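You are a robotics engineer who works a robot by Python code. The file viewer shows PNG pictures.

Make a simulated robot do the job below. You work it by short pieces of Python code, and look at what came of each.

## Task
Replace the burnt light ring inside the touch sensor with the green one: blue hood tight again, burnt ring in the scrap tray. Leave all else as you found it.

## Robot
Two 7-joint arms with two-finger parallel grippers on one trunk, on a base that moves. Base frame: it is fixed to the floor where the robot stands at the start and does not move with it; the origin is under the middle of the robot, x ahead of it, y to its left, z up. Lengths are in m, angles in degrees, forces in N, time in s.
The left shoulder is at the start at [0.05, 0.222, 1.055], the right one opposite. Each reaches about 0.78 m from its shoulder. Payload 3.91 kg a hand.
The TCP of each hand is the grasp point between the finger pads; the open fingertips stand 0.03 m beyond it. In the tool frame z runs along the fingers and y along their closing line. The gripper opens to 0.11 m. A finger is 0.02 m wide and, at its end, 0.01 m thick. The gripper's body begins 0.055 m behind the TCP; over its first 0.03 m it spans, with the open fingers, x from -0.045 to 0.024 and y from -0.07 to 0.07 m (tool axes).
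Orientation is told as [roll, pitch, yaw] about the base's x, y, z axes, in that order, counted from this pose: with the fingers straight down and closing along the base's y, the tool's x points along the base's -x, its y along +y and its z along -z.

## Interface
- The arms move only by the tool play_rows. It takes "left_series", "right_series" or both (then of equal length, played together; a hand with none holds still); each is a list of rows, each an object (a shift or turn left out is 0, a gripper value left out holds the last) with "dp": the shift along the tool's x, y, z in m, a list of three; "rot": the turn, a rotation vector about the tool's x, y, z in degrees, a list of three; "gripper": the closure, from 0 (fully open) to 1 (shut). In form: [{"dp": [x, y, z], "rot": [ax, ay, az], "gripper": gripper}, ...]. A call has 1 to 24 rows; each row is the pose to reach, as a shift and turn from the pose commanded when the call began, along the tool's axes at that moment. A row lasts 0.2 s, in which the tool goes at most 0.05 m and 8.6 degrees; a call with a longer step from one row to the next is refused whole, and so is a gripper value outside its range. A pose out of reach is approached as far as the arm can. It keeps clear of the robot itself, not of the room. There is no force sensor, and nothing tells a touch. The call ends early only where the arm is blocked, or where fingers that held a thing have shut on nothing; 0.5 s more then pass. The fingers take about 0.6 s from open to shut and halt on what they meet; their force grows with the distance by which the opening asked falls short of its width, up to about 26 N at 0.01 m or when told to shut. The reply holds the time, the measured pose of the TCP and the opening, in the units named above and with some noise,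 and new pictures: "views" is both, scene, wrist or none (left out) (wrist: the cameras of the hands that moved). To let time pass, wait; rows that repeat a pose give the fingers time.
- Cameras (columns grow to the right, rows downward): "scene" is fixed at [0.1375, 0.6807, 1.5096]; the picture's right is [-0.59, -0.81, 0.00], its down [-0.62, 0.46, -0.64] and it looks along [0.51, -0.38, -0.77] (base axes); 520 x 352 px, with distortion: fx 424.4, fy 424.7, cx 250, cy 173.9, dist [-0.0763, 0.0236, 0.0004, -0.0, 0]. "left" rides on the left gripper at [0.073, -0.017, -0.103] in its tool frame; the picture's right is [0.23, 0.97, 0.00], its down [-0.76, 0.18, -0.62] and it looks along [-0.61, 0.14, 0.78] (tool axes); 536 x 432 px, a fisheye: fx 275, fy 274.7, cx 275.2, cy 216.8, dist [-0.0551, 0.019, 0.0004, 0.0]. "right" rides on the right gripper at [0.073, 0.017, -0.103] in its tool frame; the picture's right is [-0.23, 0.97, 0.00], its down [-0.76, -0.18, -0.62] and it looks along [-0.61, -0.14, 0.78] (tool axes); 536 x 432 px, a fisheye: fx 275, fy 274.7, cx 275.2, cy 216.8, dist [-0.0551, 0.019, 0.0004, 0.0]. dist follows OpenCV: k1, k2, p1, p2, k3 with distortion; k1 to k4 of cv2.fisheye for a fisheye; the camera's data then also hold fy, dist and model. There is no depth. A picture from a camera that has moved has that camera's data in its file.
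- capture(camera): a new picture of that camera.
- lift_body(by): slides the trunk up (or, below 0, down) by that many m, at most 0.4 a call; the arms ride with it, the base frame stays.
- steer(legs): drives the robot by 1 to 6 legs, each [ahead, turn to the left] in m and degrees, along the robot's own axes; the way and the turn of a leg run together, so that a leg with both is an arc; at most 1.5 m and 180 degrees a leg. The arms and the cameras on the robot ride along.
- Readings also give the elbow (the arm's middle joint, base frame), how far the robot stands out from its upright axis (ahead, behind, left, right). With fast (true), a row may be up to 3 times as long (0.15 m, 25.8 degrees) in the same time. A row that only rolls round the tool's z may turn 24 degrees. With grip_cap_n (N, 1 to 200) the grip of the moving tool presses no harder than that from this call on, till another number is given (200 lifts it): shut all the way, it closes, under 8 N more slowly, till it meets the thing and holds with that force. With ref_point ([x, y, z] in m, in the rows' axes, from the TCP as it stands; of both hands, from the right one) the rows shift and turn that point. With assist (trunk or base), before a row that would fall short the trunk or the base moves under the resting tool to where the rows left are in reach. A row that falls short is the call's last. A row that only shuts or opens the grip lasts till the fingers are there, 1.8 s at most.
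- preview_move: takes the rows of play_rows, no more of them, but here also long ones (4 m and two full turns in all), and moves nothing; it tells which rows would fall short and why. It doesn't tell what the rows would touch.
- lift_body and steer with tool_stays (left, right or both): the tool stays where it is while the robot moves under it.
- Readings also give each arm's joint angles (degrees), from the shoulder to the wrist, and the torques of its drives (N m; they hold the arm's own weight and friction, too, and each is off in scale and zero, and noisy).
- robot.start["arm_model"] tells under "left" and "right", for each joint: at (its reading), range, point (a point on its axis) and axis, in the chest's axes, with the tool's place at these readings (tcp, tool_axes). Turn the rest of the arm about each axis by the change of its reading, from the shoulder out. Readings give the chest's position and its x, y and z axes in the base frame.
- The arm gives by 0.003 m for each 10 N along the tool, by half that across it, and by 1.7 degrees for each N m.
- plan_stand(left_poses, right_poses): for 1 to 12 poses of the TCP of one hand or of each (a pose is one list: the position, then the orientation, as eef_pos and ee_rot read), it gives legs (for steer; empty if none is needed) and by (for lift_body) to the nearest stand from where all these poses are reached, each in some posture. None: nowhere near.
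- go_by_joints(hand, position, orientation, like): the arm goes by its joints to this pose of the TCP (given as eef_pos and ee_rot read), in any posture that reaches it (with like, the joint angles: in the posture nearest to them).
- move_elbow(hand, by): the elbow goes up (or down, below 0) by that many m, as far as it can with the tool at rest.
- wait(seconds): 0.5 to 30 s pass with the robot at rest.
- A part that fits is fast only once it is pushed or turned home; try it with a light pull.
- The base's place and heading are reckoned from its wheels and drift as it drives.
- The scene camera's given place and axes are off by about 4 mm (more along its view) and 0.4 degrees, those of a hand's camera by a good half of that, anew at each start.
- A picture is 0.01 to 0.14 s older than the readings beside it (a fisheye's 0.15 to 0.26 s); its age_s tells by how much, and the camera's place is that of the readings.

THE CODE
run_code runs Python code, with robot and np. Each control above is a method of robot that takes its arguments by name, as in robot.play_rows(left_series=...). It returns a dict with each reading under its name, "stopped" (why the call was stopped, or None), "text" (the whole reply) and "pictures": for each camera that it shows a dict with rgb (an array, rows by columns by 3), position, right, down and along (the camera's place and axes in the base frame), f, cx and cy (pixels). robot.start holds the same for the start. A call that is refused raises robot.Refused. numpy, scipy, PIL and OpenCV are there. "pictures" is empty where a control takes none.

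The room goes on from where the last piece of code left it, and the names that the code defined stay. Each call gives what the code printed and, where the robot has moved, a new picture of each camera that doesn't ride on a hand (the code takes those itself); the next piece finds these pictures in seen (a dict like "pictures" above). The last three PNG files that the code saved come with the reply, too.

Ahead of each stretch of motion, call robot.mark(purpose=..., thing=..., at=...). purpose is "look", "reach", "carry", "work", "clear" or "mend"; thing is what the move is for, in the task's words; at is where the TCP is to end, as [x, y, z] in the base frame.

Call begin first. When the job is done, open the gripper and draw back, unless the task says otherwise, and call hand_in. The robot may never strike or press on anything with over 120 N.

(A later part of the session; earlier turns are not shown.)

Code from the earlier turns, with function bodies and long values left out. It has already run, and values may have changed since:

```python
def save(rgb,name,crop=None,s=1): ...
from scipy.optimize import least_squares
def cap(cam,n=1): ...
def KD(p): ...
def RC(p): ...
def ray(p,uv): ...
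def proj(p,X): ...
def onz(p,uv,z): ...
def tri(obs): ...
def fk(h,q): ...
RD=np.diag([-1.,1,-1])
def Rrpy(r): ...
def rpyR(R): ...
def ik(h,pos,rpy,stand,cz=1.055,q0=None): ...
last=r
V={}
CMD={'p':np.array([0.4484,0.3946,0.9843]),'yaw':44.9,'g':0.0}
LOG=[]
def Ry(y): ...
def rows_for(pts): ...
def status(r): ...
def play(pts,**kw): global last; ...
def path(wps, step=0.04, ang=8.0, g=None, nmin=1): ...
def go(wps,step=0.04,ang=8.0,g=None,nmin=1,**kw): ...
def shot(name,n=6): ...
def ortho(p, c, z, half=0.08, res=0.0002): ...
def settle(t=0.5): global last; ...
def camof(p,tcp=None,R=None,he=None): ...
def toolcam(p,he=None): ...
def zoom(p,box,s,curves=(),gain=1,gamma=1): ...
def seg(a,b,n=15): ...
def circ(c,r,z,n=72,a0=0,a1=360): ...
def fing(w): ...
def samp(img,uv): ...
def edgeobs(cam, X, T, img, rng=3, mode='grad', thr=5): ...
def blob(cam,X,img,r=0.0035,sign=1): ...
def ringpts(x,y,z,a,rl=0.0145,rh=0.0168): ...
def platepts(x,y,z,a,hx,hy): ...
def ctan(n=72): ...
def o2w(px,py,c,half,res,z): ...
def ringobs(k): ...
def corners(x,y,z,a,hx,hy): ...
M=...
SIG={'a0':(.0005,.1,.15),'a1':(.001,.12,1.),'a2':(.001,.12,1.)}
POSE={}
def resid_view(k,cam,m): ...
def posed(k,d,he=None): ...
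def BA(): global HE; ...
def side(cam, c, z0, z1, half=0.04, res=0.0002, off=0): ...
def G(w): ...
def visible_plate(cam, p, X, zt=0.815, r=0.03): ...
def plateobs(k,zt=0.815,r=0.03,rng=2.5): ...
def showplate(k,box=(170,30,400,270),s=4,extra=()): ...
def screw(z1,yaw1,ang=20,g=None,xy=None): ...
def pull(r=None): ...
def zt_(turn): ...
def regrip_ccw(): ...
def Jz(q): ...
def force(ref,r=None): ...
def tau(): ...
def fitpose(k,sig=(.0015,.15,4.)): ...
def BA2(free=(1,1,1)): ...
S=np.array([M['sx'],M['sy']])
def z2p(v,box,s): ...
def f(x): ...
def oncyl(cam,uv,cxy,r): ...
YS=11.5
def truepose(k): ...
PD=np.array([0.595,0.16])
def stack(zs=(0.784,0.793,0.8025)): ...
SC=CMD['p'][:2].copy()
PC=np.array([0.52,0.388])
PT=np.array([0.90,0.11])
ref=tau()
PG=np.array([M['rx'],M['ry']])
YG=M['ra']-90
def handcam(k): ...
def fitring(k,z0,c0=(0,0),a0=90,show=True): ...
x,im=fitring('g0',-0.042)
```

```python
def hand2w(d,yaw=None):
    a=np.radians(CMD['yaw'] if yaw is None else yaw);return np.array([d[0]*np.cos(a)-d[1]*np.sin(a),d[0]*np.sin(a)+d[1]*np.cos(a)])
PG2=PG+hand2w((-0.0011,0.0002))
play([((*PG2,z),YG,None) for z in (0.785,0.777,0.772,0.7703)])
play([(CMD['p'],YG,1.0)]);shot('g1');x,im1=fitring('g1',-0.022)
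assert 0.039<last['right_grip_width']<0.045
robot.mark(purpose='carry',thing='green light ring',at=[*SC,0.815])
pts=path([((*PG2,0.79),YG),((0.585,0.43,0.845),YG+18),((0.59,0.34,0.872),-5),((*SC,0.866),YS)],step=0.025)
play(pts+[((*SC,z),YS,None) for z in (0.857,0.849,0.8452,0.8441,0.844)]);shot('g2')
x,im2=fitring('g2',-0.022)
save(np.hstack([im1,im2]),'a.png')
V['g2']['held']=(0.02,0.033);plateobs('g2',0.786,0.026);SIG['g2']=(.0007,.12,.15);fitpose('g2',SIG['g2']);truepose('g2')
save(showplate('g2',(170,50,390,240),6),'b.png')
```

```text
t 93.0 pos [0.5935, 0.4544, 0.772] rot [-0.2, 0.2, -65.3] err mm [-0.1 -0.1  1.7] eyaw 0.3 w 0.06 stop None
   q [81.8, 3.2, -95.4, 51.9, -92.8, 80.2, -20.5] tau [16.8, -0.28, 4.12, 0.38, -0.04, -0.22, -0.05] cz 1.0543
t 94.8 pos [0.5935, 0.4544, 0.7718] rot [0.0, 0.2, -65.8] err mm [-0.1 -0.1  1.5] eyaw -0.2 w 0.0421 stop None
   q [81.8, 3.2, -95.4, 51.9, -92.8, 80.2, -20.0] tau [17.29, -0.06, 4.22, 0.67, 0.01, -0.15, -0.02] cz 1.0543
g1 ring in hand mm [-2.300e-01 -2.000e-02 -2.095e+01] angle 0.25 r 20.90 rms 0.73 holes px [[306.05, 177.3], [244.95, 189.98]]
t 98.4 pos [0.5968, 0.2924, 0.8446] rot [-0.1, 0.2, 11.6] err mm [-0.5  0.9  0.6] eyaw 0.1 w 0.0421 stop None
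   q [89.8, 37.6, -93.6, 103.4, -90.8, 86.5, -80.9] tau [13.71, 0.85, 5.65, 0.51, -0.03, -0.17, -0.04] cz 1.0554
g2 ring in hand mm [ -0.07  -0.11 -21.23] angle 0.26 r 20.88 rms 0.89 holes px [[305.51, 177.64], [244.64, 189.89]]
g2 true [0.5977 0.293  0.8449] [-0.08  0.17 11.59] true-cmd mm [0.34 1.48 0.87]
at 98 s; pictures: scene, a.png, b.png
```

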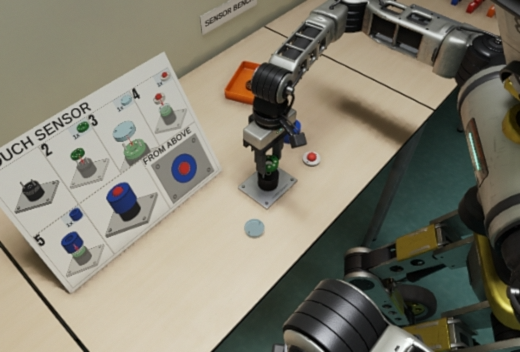

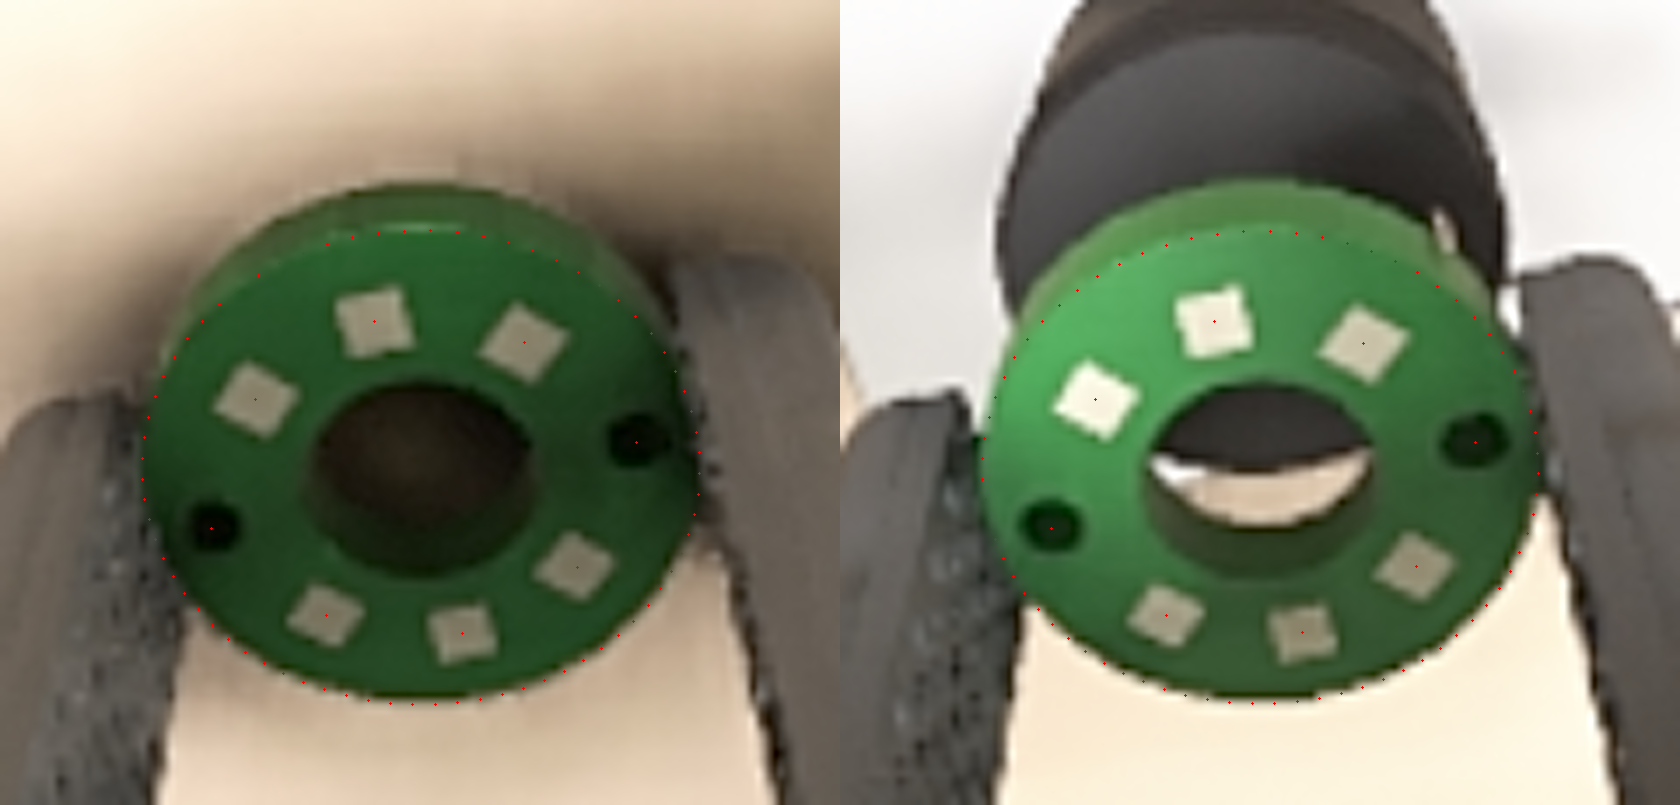

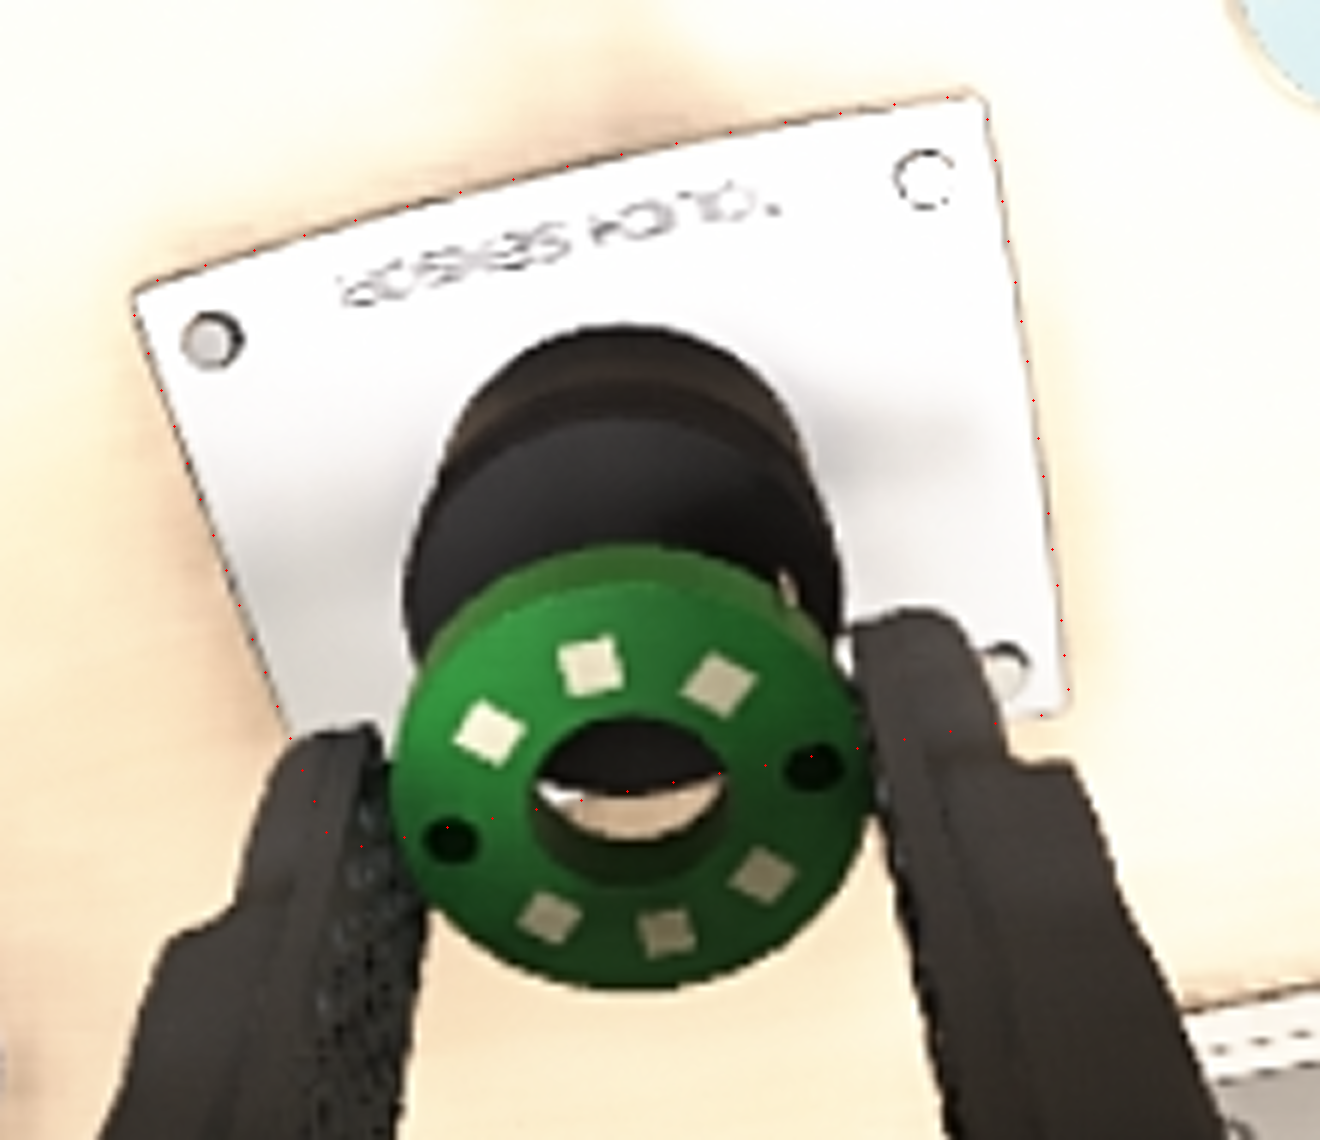

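```python
def pc(k): return posed(k,POSE[k])
for k,pp,lens in (('b0',[(615,505),(283,568)],(450,441)),('b1',[(640,668),(253,733)],(447,573))):
    P=onz(pc(k),z2p(pp,(200,80),6),0.8065);print(k,'pins',np.round(P.mean(0),5),np.linalg.norm(P[0]-P[1]),np.degrees(np.arctan2(*(P[0]-P[1])[1::-1]))-90,'lens',onz(pc(k),z2p(lens,(200,80),6),0.7845))
def basefit(k):
    cam=pc(k);an=np.linspace(0,360,72,endpoint=False);rel=np.abs((an-(YS-13)+180)%360-180);g=cam['rgb'].mean(2)
    u,n,ok=edgeobs(cam,circ(S,0.0232,M['pz']),ctan(),g,3,thr=40);ok&=rel>105;P=onz(cam,u[ok],M['pz'])
    s=least_squares(lambda x:(np.hypot(P[:,0]-x[0],P[:,1]-x[1])-0.0231)*1e4,S,loss='soft_l1');return s.x
for k in ('d1','c0','b0','b1','g2'): print(k,'base foot',np.round(basefit(k),5))
t,R=truepose('g2');print('ring',t+R@RD@np.r_[x[:2],-0.03],'ang',rpyR(R)[2]+x[3]-90)
```

```text
b0 pins [0.59719 0.29209 0.8065 ] 0.032288951359674925 10.712111314474456 lens [0.59756078 0.29225885 0.7845    ]
b1 pins [0.59658 0.29133 0.8065 ] 0.03213257224541067 9.840094213420201 lens [0.59735732 0.29146876 0.7845    ]
d1 base foot [0.59704 0.29208]
c0 base foot [0.59709 0.29203]
b0 base foot [0.59707 0.2921 ]
b1 base foot [0.59703 0.29144]
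g2 base foot [0.59719 0.29208]
g2 true [0.5977 0.293  0.8449] [-0.08  0.17 11.59] true-cmd mm [0.34 1.48 0.87]
ring [0.59752687 0.29281353 0.81486921] ang 11.849641740923758
at 98 s; pictures: none, as the robot has not moved
```

```python
PIN=np.array([0.5972,0.2921]);PINA=11.35
def check(k,off,ang,zt=0.786,zb=-0.03):
    shot(k);V[k]['held']=(0.02,0.033);plateobs(k,zt,0.026);SIG[k]=(.0007,.12,.2);fitpose(k,SIG[k]);plateobs(k,zt,0.026);fitpose(k,SIG[k]);t,R=truepose(k)
    c=t+R@RD@np.r_[off[:2],zb];b=basefit(k)-[0.5971,0.29207];e=c[:2]-PIN-b/2;ea=rpyR(R)[2]+ang-PINA
    print('part-pins mm',np.round(e*1e3,2),'deg %.2f'%ea,'bottom z %.4f'%c[2],'(base vs plate',np.round(b*1e3,2),')');return e,ea
XG=x.copy()
xy=CMD['p'][:2]+[-0.0002,-0.0007]
play([((*xy,0.8415),11.05,None),((*xy,0.8403),11.05,None),((*xy,0.8402),11.05,None)])
e,ea=check('g3',XG,XG[3]-90)
```

```text
t 99.1 pos [0.597, 0.2914, 0.8412] rot [-0.1, 0.3, 11.1] err mm [-0.1  0.6  1. ] eyaw 0.1 w 0.0421 stop None
   q [89.5, 37.7, -93.7, 103.4, -91.1, 86.2, -80.4] tau [13.68, 0.21, 5.29, 0.6, -0.04, -0.16, 0.01] cz 1.0554
g3 true [0.5978 0.2916 0.8417] [-0.09  0.28 11.06] true-cmd mm [0.7  0.82 1.55]
part-pins mm [ 0.46 -0.65] deg -0.03 bottom z 0.8117 (base vs plate [-0.04 -0.02] )
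at 99 s; pictures: scene
```

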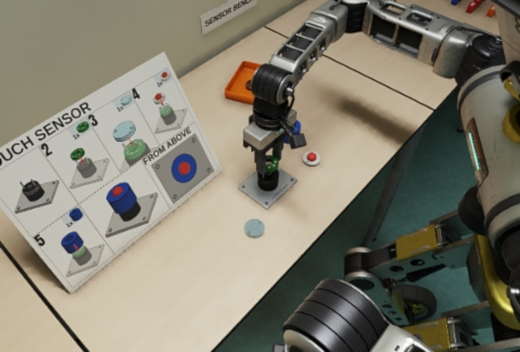

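```python
ref=np.mean([l[2]['right_joint torques'] for l in LOG[-2:]],0)
xy=CMD['p'][:2]+[-0.0003,0.0004]
play([((*xy,z),11.05,None) for z in (0.8388,0.8373,0.8358,0.8343,0.8332,0.8331)]);print(force(ref))
e,ea=check('g4',XG,XG[3]-90);x,im=fitring('g4',-0.0212);save(im,'a.png')
```

```text
t 100.4 pos [0.5973, 0.2907, 0.8347] rot [-0.1, 0.2, 11.1] err mm [ 0.5 -0.5  1.6] eyaw 0.1 w 0.0421 stop None
   q [88.7, 37.5, -94.1, 103.2, -91.9, 85.5, -80.4] tau [14.08, 0.82, 5.37, 0.81, 0.03, -0.23, -0.09] cz 1.0554
[-0.2 -0.   0.2]
g4 true [0.5969 0.2924 0.835 ] [-0.06  0.21 11.06] true-cmd mm [0.09 1.19 1.89]
part-pins mm [-0.44  0.15] deg -0.03 bottom z 0.8050 (base vs plate [ 0.   -0.03] )
g4 ring in hand mm [  0.03  -0.15 -21.39] angle 0.24 r 20.92 rms 0.94 holes px [[305.29, 177.81], [244.69, 189.96]]
at 100 s; pictures: scene, a.png
```

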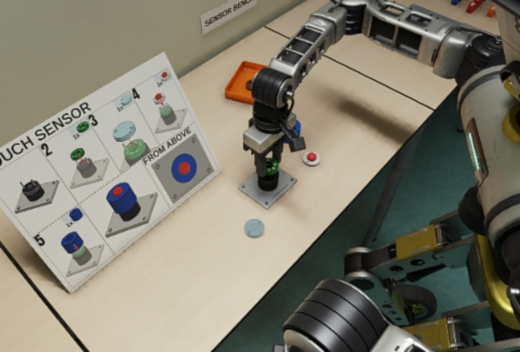

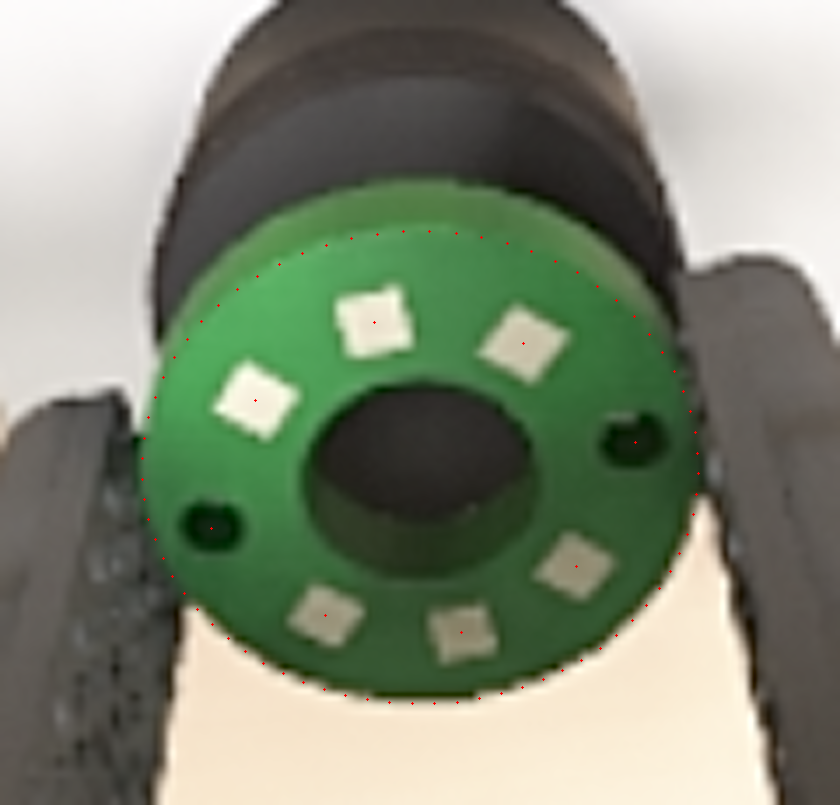

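```python
xy=CMD['p'][:2]+[0.0003,0.0]
play([((*xy,z),11.05,None) for z in (0.831,0.828,0.825)]);F=force(ref);print(F)
assert F[2]>-5
play([((*xy,z),11.05,None) for z in (0.8215,0.818,0.815,0.813,0.812,0.8118)]);print(force(ref))
e,ea=check('g5',XG,XG[3]-90);save(np.hstack([zoom(V[k],(200,80,350,230),6,gamma=0.7) for k in ('b2','g5')]),'a.png')
```

```text
t 101.5 pos [0.5974, 0.2906, 0.8263] rot [-0.1, 0.3, 11.1] err mm [ 0.3 -0.6  1.3] eyaw 0.1 w 0.0421 stop None
   q [87.8, 37.6, -94.6, 103.1, -92.8, 84.6, -80.5] tau [13.81, 0.77, 5.34, 0.46, -0.09, -0.01, -0.04] cz 1.0554
[ 0.5 -0.7  0.2]
t 102.8 pos [0.5976, 0.2914, 0.8145] rot [-0.1, 0.2, 11.1] err mm [0.5 0.2 2.7] eyaw 0.1 w 0.0421 stop None
   q [86.7, 37.3, -95.2, 102.6, -94.0, 83.6, -80.6] tau [11.34, 0.36, 3.92, 0.16, -0.1, -0.35, -0.05] cz 1.0555
[-0.   1.1 -6.2]
g5 true [0.5975 0.2919 0.8153] [-0.08  0.2  11.05] true-cmd mm [0.41 0.73 3.54]
part-pins mm [ 0.21 -0.34] deg -0.03 bottom z 0.7853 (base vs plate [-0.06 -0.01] )
at 103 s; pictures: scene, a.png
```

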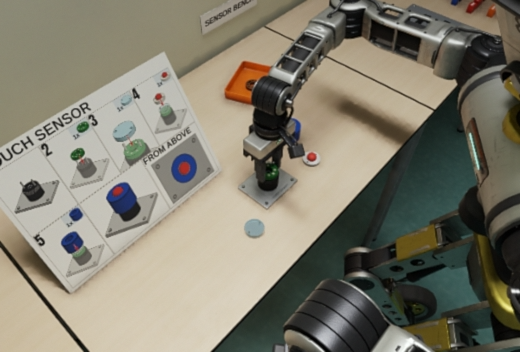

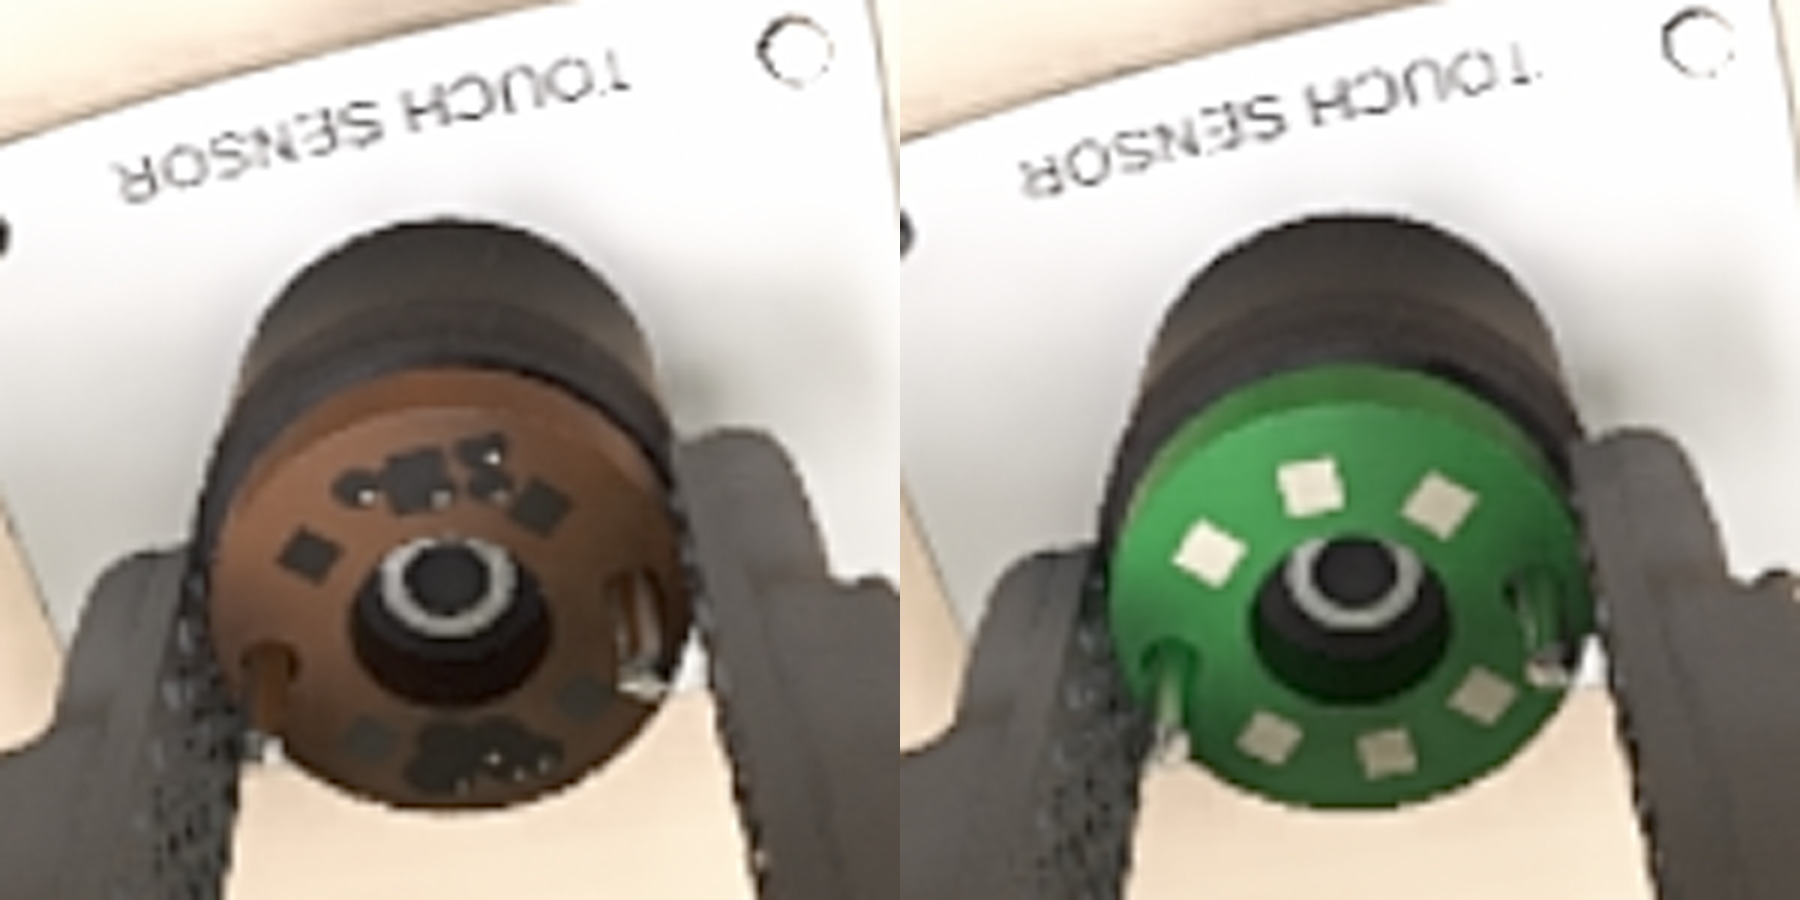

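```python
SG=CMD['p'][:2].copy();print(SG)
robot.mark(purpose='clear',thing='green light ring',at=[*SG,0.85])
play([((*SG,0.814),11.05,None),((*SG,0.8142),11.05,G(0.058)),((*SG,0.8142),11.05,G(0.058))]);shot('g6')
assert last['right_grip_width']>0.052
robot.mark(purpose='reach',thing='clear disc of the touch sensor',at=[*PC,0.7703])
pts=path([((*SG,0.845),11.05),((0.58,0.313,0.862),YS),((0.535,0.37,0.845),YS),((*PC,0.80),YS)],step=0.03)
play(pts+[((*PC,z),YS,None) for z in (0.789,0.779,0.773,0.7706,0.7703)]);shot('c5')
save(np.hstack([zoom(V[k],(215,125,335,230),7) for k in ('c4','c5')]),'b.png')
save(zoom(V['g6'],(200,80,350,230),6,gamma=0.7),'a.png')
```

```text
[0.59711577 0.29121165]
t 103.7 pos [0.5976, 0.2916, 0.813] rot [-0.1, 0.2, 11.1] err mm [ 0.5  0.4 -1.2] eyaw 0.1 w 0.058 stop None
   q [86.6, 37.3, -95.2, 102.7, -94.1, 83.6, -80.5] tau [13.41, 0.35, 5.65, 0.66, 0.0, -0.12, -0.05] cz 1.0553
t 106.6 pos [0.5207, 0.3871, 0.7717] rot [-0.1, 0.2, 11.8] err mm [ 0.7 -0.9  1.4] eyaw 0.3 w 0.058 stop None
   q [82.2, 13.9, -97.8, 84.7, -96.6, 79.8, -74.9] tau [14.78, 0.31, 5.4, 0.79, -0.05, -0.21, -0.04] cz 1.0566
at 107 s; pictures: scene, b.png, a.png
```

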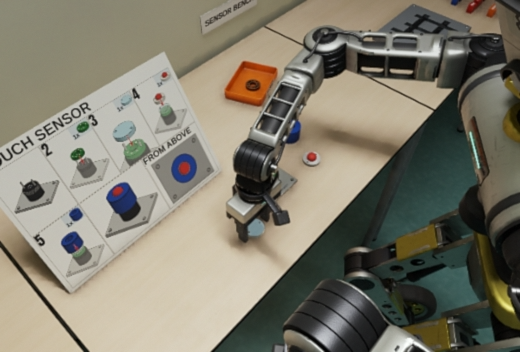

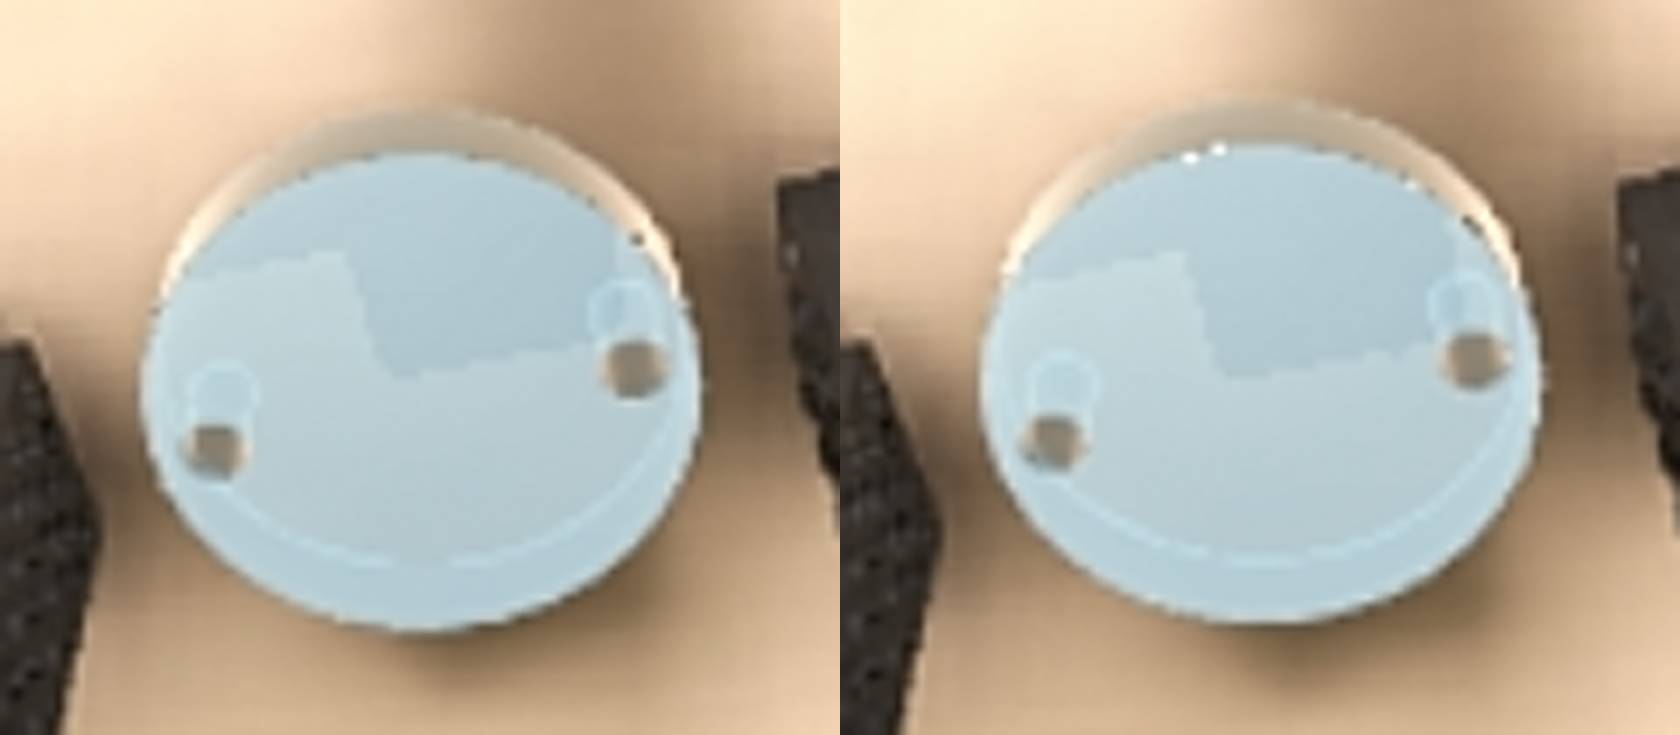

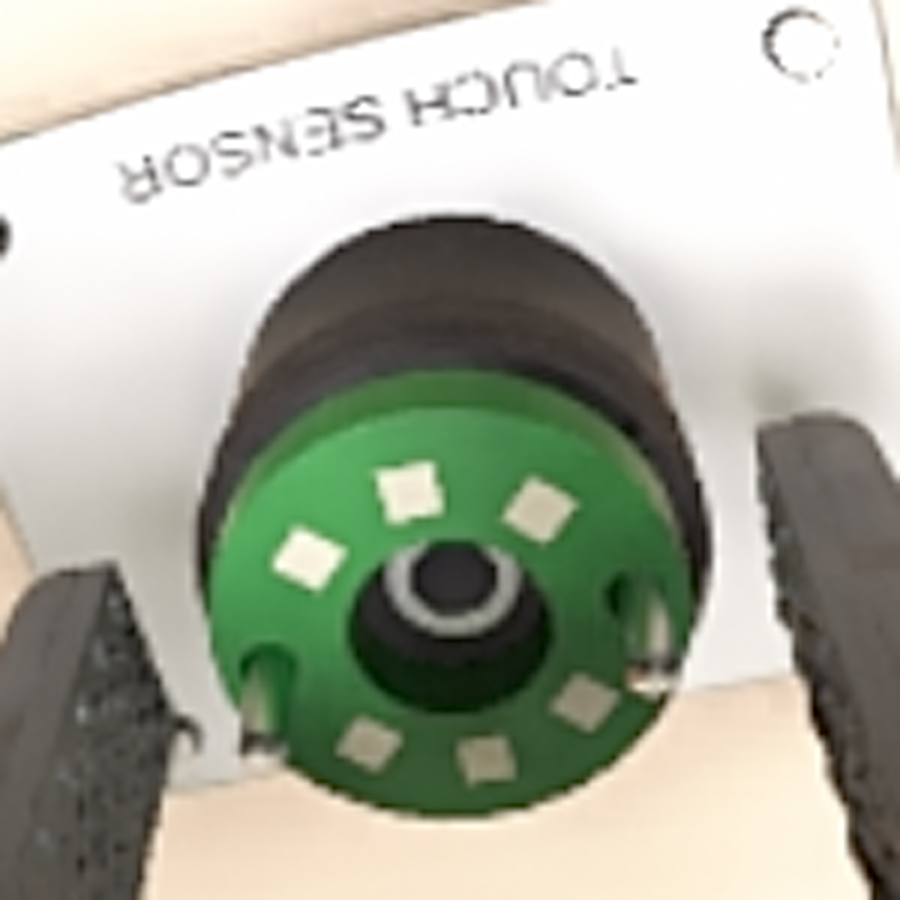

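```python
play([(CMD['p'],YS,1.0)]);shot('c6')
assert 0.039<last['right_grip_width']<0.045
def fitdisc(k,img,rng=2.5,z0=-0.022,r=0.0209,sel=None,thr=5):
    cam=handcam(k);x=np.array([-0.0003,0,z0]);an=np.linspace(0,360,72,endpoint=False)
    for it in range(2):
        u,n,ok=edgeobs(cam,circ(x[:2],r,x[2]),ctan(),img,rng,thr=thr)
        if sel is not None: ok&=sel(np.abs((an+13+180)%360-180))
        s=least_squares(lambda x:np.r_[((proj(cam,circ(x[:2],r,x[2]))-u)*n).sum(1)[ok]/0.6,(x[2]-z0)/0.0004],x,x_scale='jac',loss='soft_l1');x=s.x
    print(k,'disc in hand mm',np.round(x*1e3,2),'rms %.2f'%np.sqrt(np.mean(s.fun**2)),ok.sum());return x
for k in ('c2','c4','c5','c6'): XC=fitdisc(k,V[k]['rgb'][...,2])
xy=SG-hand2w(XC[:2]-XG[:2])
robot.mark(purpose='carry',thing='clear disc of the touch sensor',at=[*xy,0.824])
pts=path([((*PC,0.795),YS),((0.535,0.37,0.845),YS),((0.575,0.32,0.868),11.2),((*xy,0.864),11.2)],step=0.028)
play(pts+[((*xy,z),11.2,None) for z in (0.856,0.848,0.8435,0.8421,0.842)])
e,ea=check('c7',XC,0,0.795,-0.031);fitdisc('c7',V['c7']['rgb'][...,2])
save(np.hstack([zoom(handcam(k),(225,130,325,225),9,[(circ(XC,0.0209,XC[2]),(255,0,0))]+[(circ(XC[:2]+[0,s*0.0165],0.0025,XC[2],16),(255,0,0)) for s in (1,-1)]) for k in ('c6','c7')]),'a.png')
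```

```text
t 107.8 pos [0.5207, 0.3871, 0.7715] rot [-0.1, 0.2, 11.8] err mm [ 0.7 -0.9  1.2] eyaw 0.3 w 0.0421 stop None
   q [82.2, 13.9, -97.8, 84.7, -96.6, 79.8, -74.9] tau [15.13, -0.02, 5.34, 0.6, 0.06, -0.1, -0.05] cz 1.0566
c2 disc in hand mm [ -0.1   -0.21 -21.68] rms 1.25 72
c4 disc in hand mm [ -0.48   0.08 -21.26] rms 0.96 72
c5 disc in hand mm [ -1.29   0.24 -21.08] rms 0.88 72
c6 disc in hand mm [ -1.06   0.03 -21.14] rms 0.78 72
t 110.6 pos [0.5988, 0.2903, 0.842] rot [0.0, 0.0, 11.2] err mm [ 0.7 -1.   0. ] eyaw 0.0 w 0.0421 stop None
   q [88.6, 37.9, -93.0, 103.5, -91.8, 86.5, -80.6] tau [13.69, 1.13, 5.36, 0.47, 0.06, -0.18, -0.11] cz 1.0566
c7 true [0.5979 0.292  0.8427] [ 0.04  0.02 11.17] true-cmd mm [-0.18  0.75  0.67]
part-pins mm [-0.37 -0.25] deg -0.18 bottom z 0.8117 (base vs plate [0.07 0.02] )
c7 disc in hand mm [ -0.82  -0.1  -22.26] rms 0.92 72
at 111 s; pictures: scene, a.png
```

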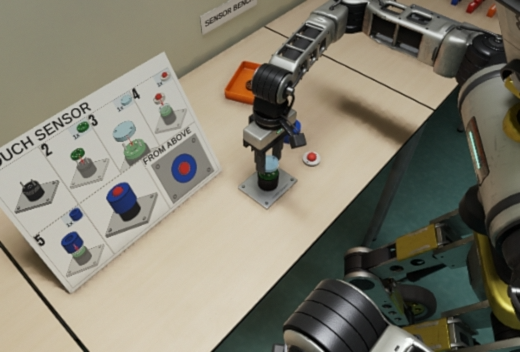

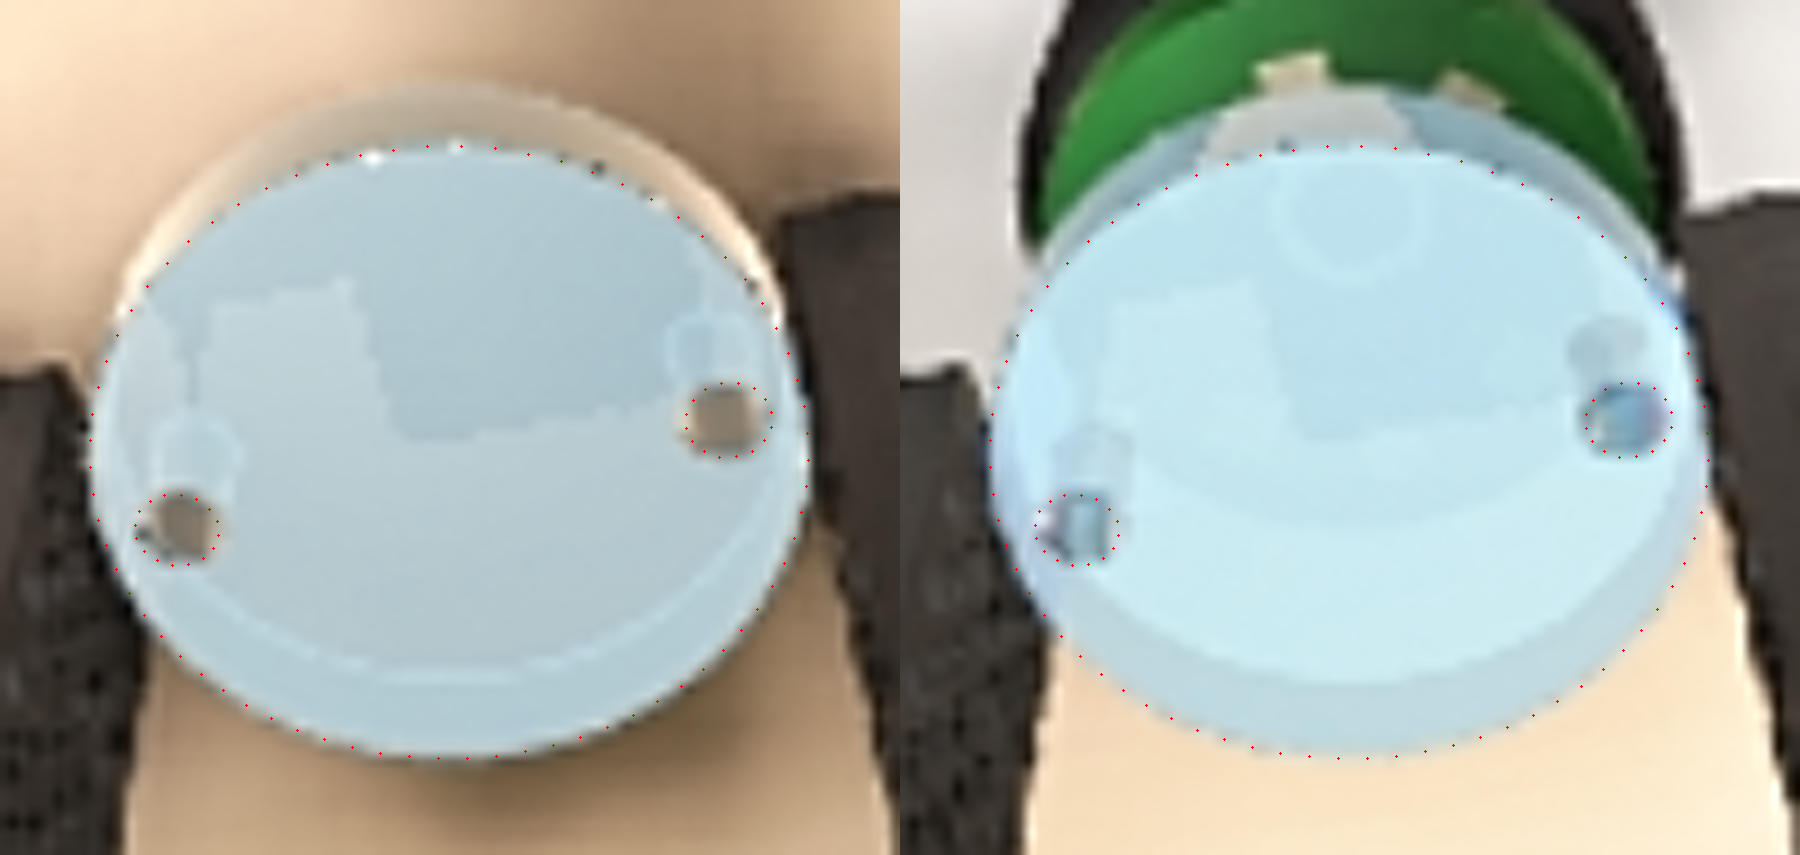

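```python
ref=(ref+tau())/2
xy=CMD['p'][:2]+[0.0003,0.0002];ya=11.4
play([((*xy,z),ya,None) for z in (0.8403,0.8386,0.837,0.8354,0.834,0.8335)]);F=force(ref);print(F)
if F[2]>-3:
    play([((*xy,z),ya,None) for z in (0.831,0.828,0.825,0.823,0.822,0.8218)]);print(force(ref))
e,ea=check('c8',XC,0,0.795,-0.031);save(np.hstack([zoom(V[k],(200,80,350,230),6,gamma=0.9) for k in ('c1','c8')]),'a.png')
```

```text
t 112.2 pos [0.5989, 0.292, 0.8339] rot [0.0, 0.1, 11.2] err mm [0.5 0.5 0.4] eyaw -0.2 w 0.0421 stop None
   q [87.7, 37.8, -93.4, 103.2, -92.6, 85.6, -80.8] tau [13.88, 1.55, 5.61, 0.58, -0.4, 0.04, -0.1] cz 1.0566
[ 2.  -0.3  0.5]
t 113.4 pos [0.5989, 0.2916, 0.8256] rot [0.1, 0.2, 11.4] err mm [0.5 0.1 3.8] eyaw 0.0 w 0.0421 stop None
   q [86.7, 37.6, -93.9, 102.9, -93.7, 84.7, -80.8] tau [11.31, 0.36, 3.86, -0.29, -0.49, -0.37, 0.08] cz 1.0567
[ 1.7  2.2 -7.1]
c8 true [0.5982 0.2922 0.8252] [ 0.13  0.21 11.29] true-cmd mm [-0.23  0.72  3.43]
part-pins mm [-0.18 -0.07] deg -0.06 bottom z 0.7942 (base vs plate [-0.02  0.06] )
at 113 s; pictures: scene, a.png
```

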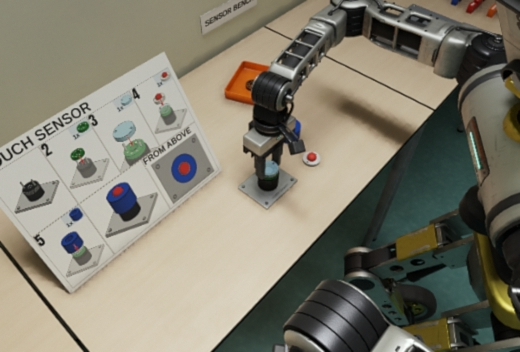

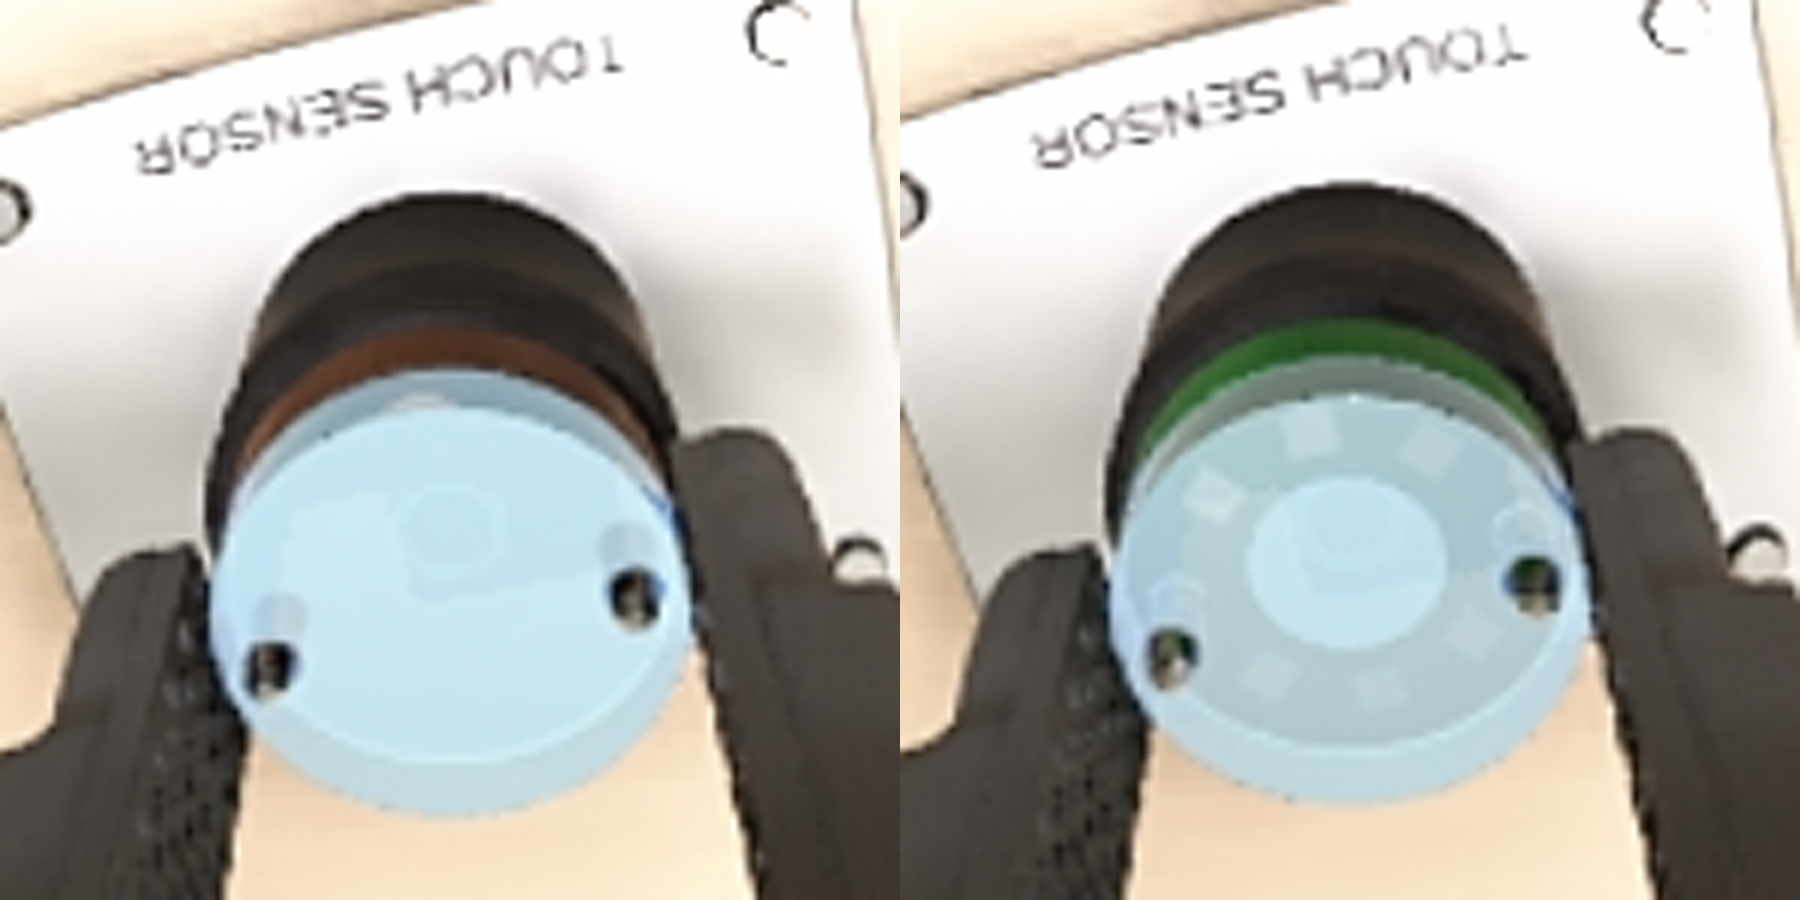

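```python
xy=CMD['p'][:2].copy()
robot.mark(purpose='clear',thing='clear disc of the touch sensor',at=[*xy,0.85])
play([((*xy,0.824),ya,None),((*xy,0.8243),ya,G(0.058)),((*xy,0.8243),ya,G(0.058))]);shot('c9')
assert last['right_grip_width']>0.052
robot.mark(purpose='reach',thing='red dome of the touch sensor',at=[*PD,0.7703])
pts=path([((*xy,0.85),ya),((0.597,0.265,0.864),YS),((0.595,0.185,0.85),YS),((*PD,0.81),YS)],step=0.03)
play(pts+[((*PD,z),YS,None) for z in (0.795,0.782,0.774,0.7707,0.7703)]);shot('d5')
save(np.hstack([zoom(V[k],(215,125,335,230),7) for k in ('d4','d5')]),'b.png')
save(np.hstack([zoom(V[k],(430,140,536,280),7,gamma=0.8) for k in ('d4','d5')]),'a.png')
```

```text
t 114.3 pos [0.5986, 0.292, 0.8253] rot [0.1, 0.1, 11.2] err mm [0.2 0.5 1. ] eyaw -0.2 w 0.0581 stop None
   q [86.8, 37.7, -93.9, 103.0, -93.7, 84.8, -80.8] tau [13.95, 0.32, 5.75, 0.81, 0.05, -0.15, -0.06] cz 1.0566
t 117.2 pos [0.595, 0.1605, 0.7719] rot [0.0, 0.0, 11.3] err mm [0.  0.5 1.6] eyaw -0.2 w 0.0581 stop None
   q [80.1, 61.5, -99.5, 125.4, -104.5, 78.1, -80.5] tau [9.69, 2.24, 4.4, 1.53, -0.1, -0.23, -0.09] cz 1.0555
at 117 s; pictures: scene, b.png, a.png
```

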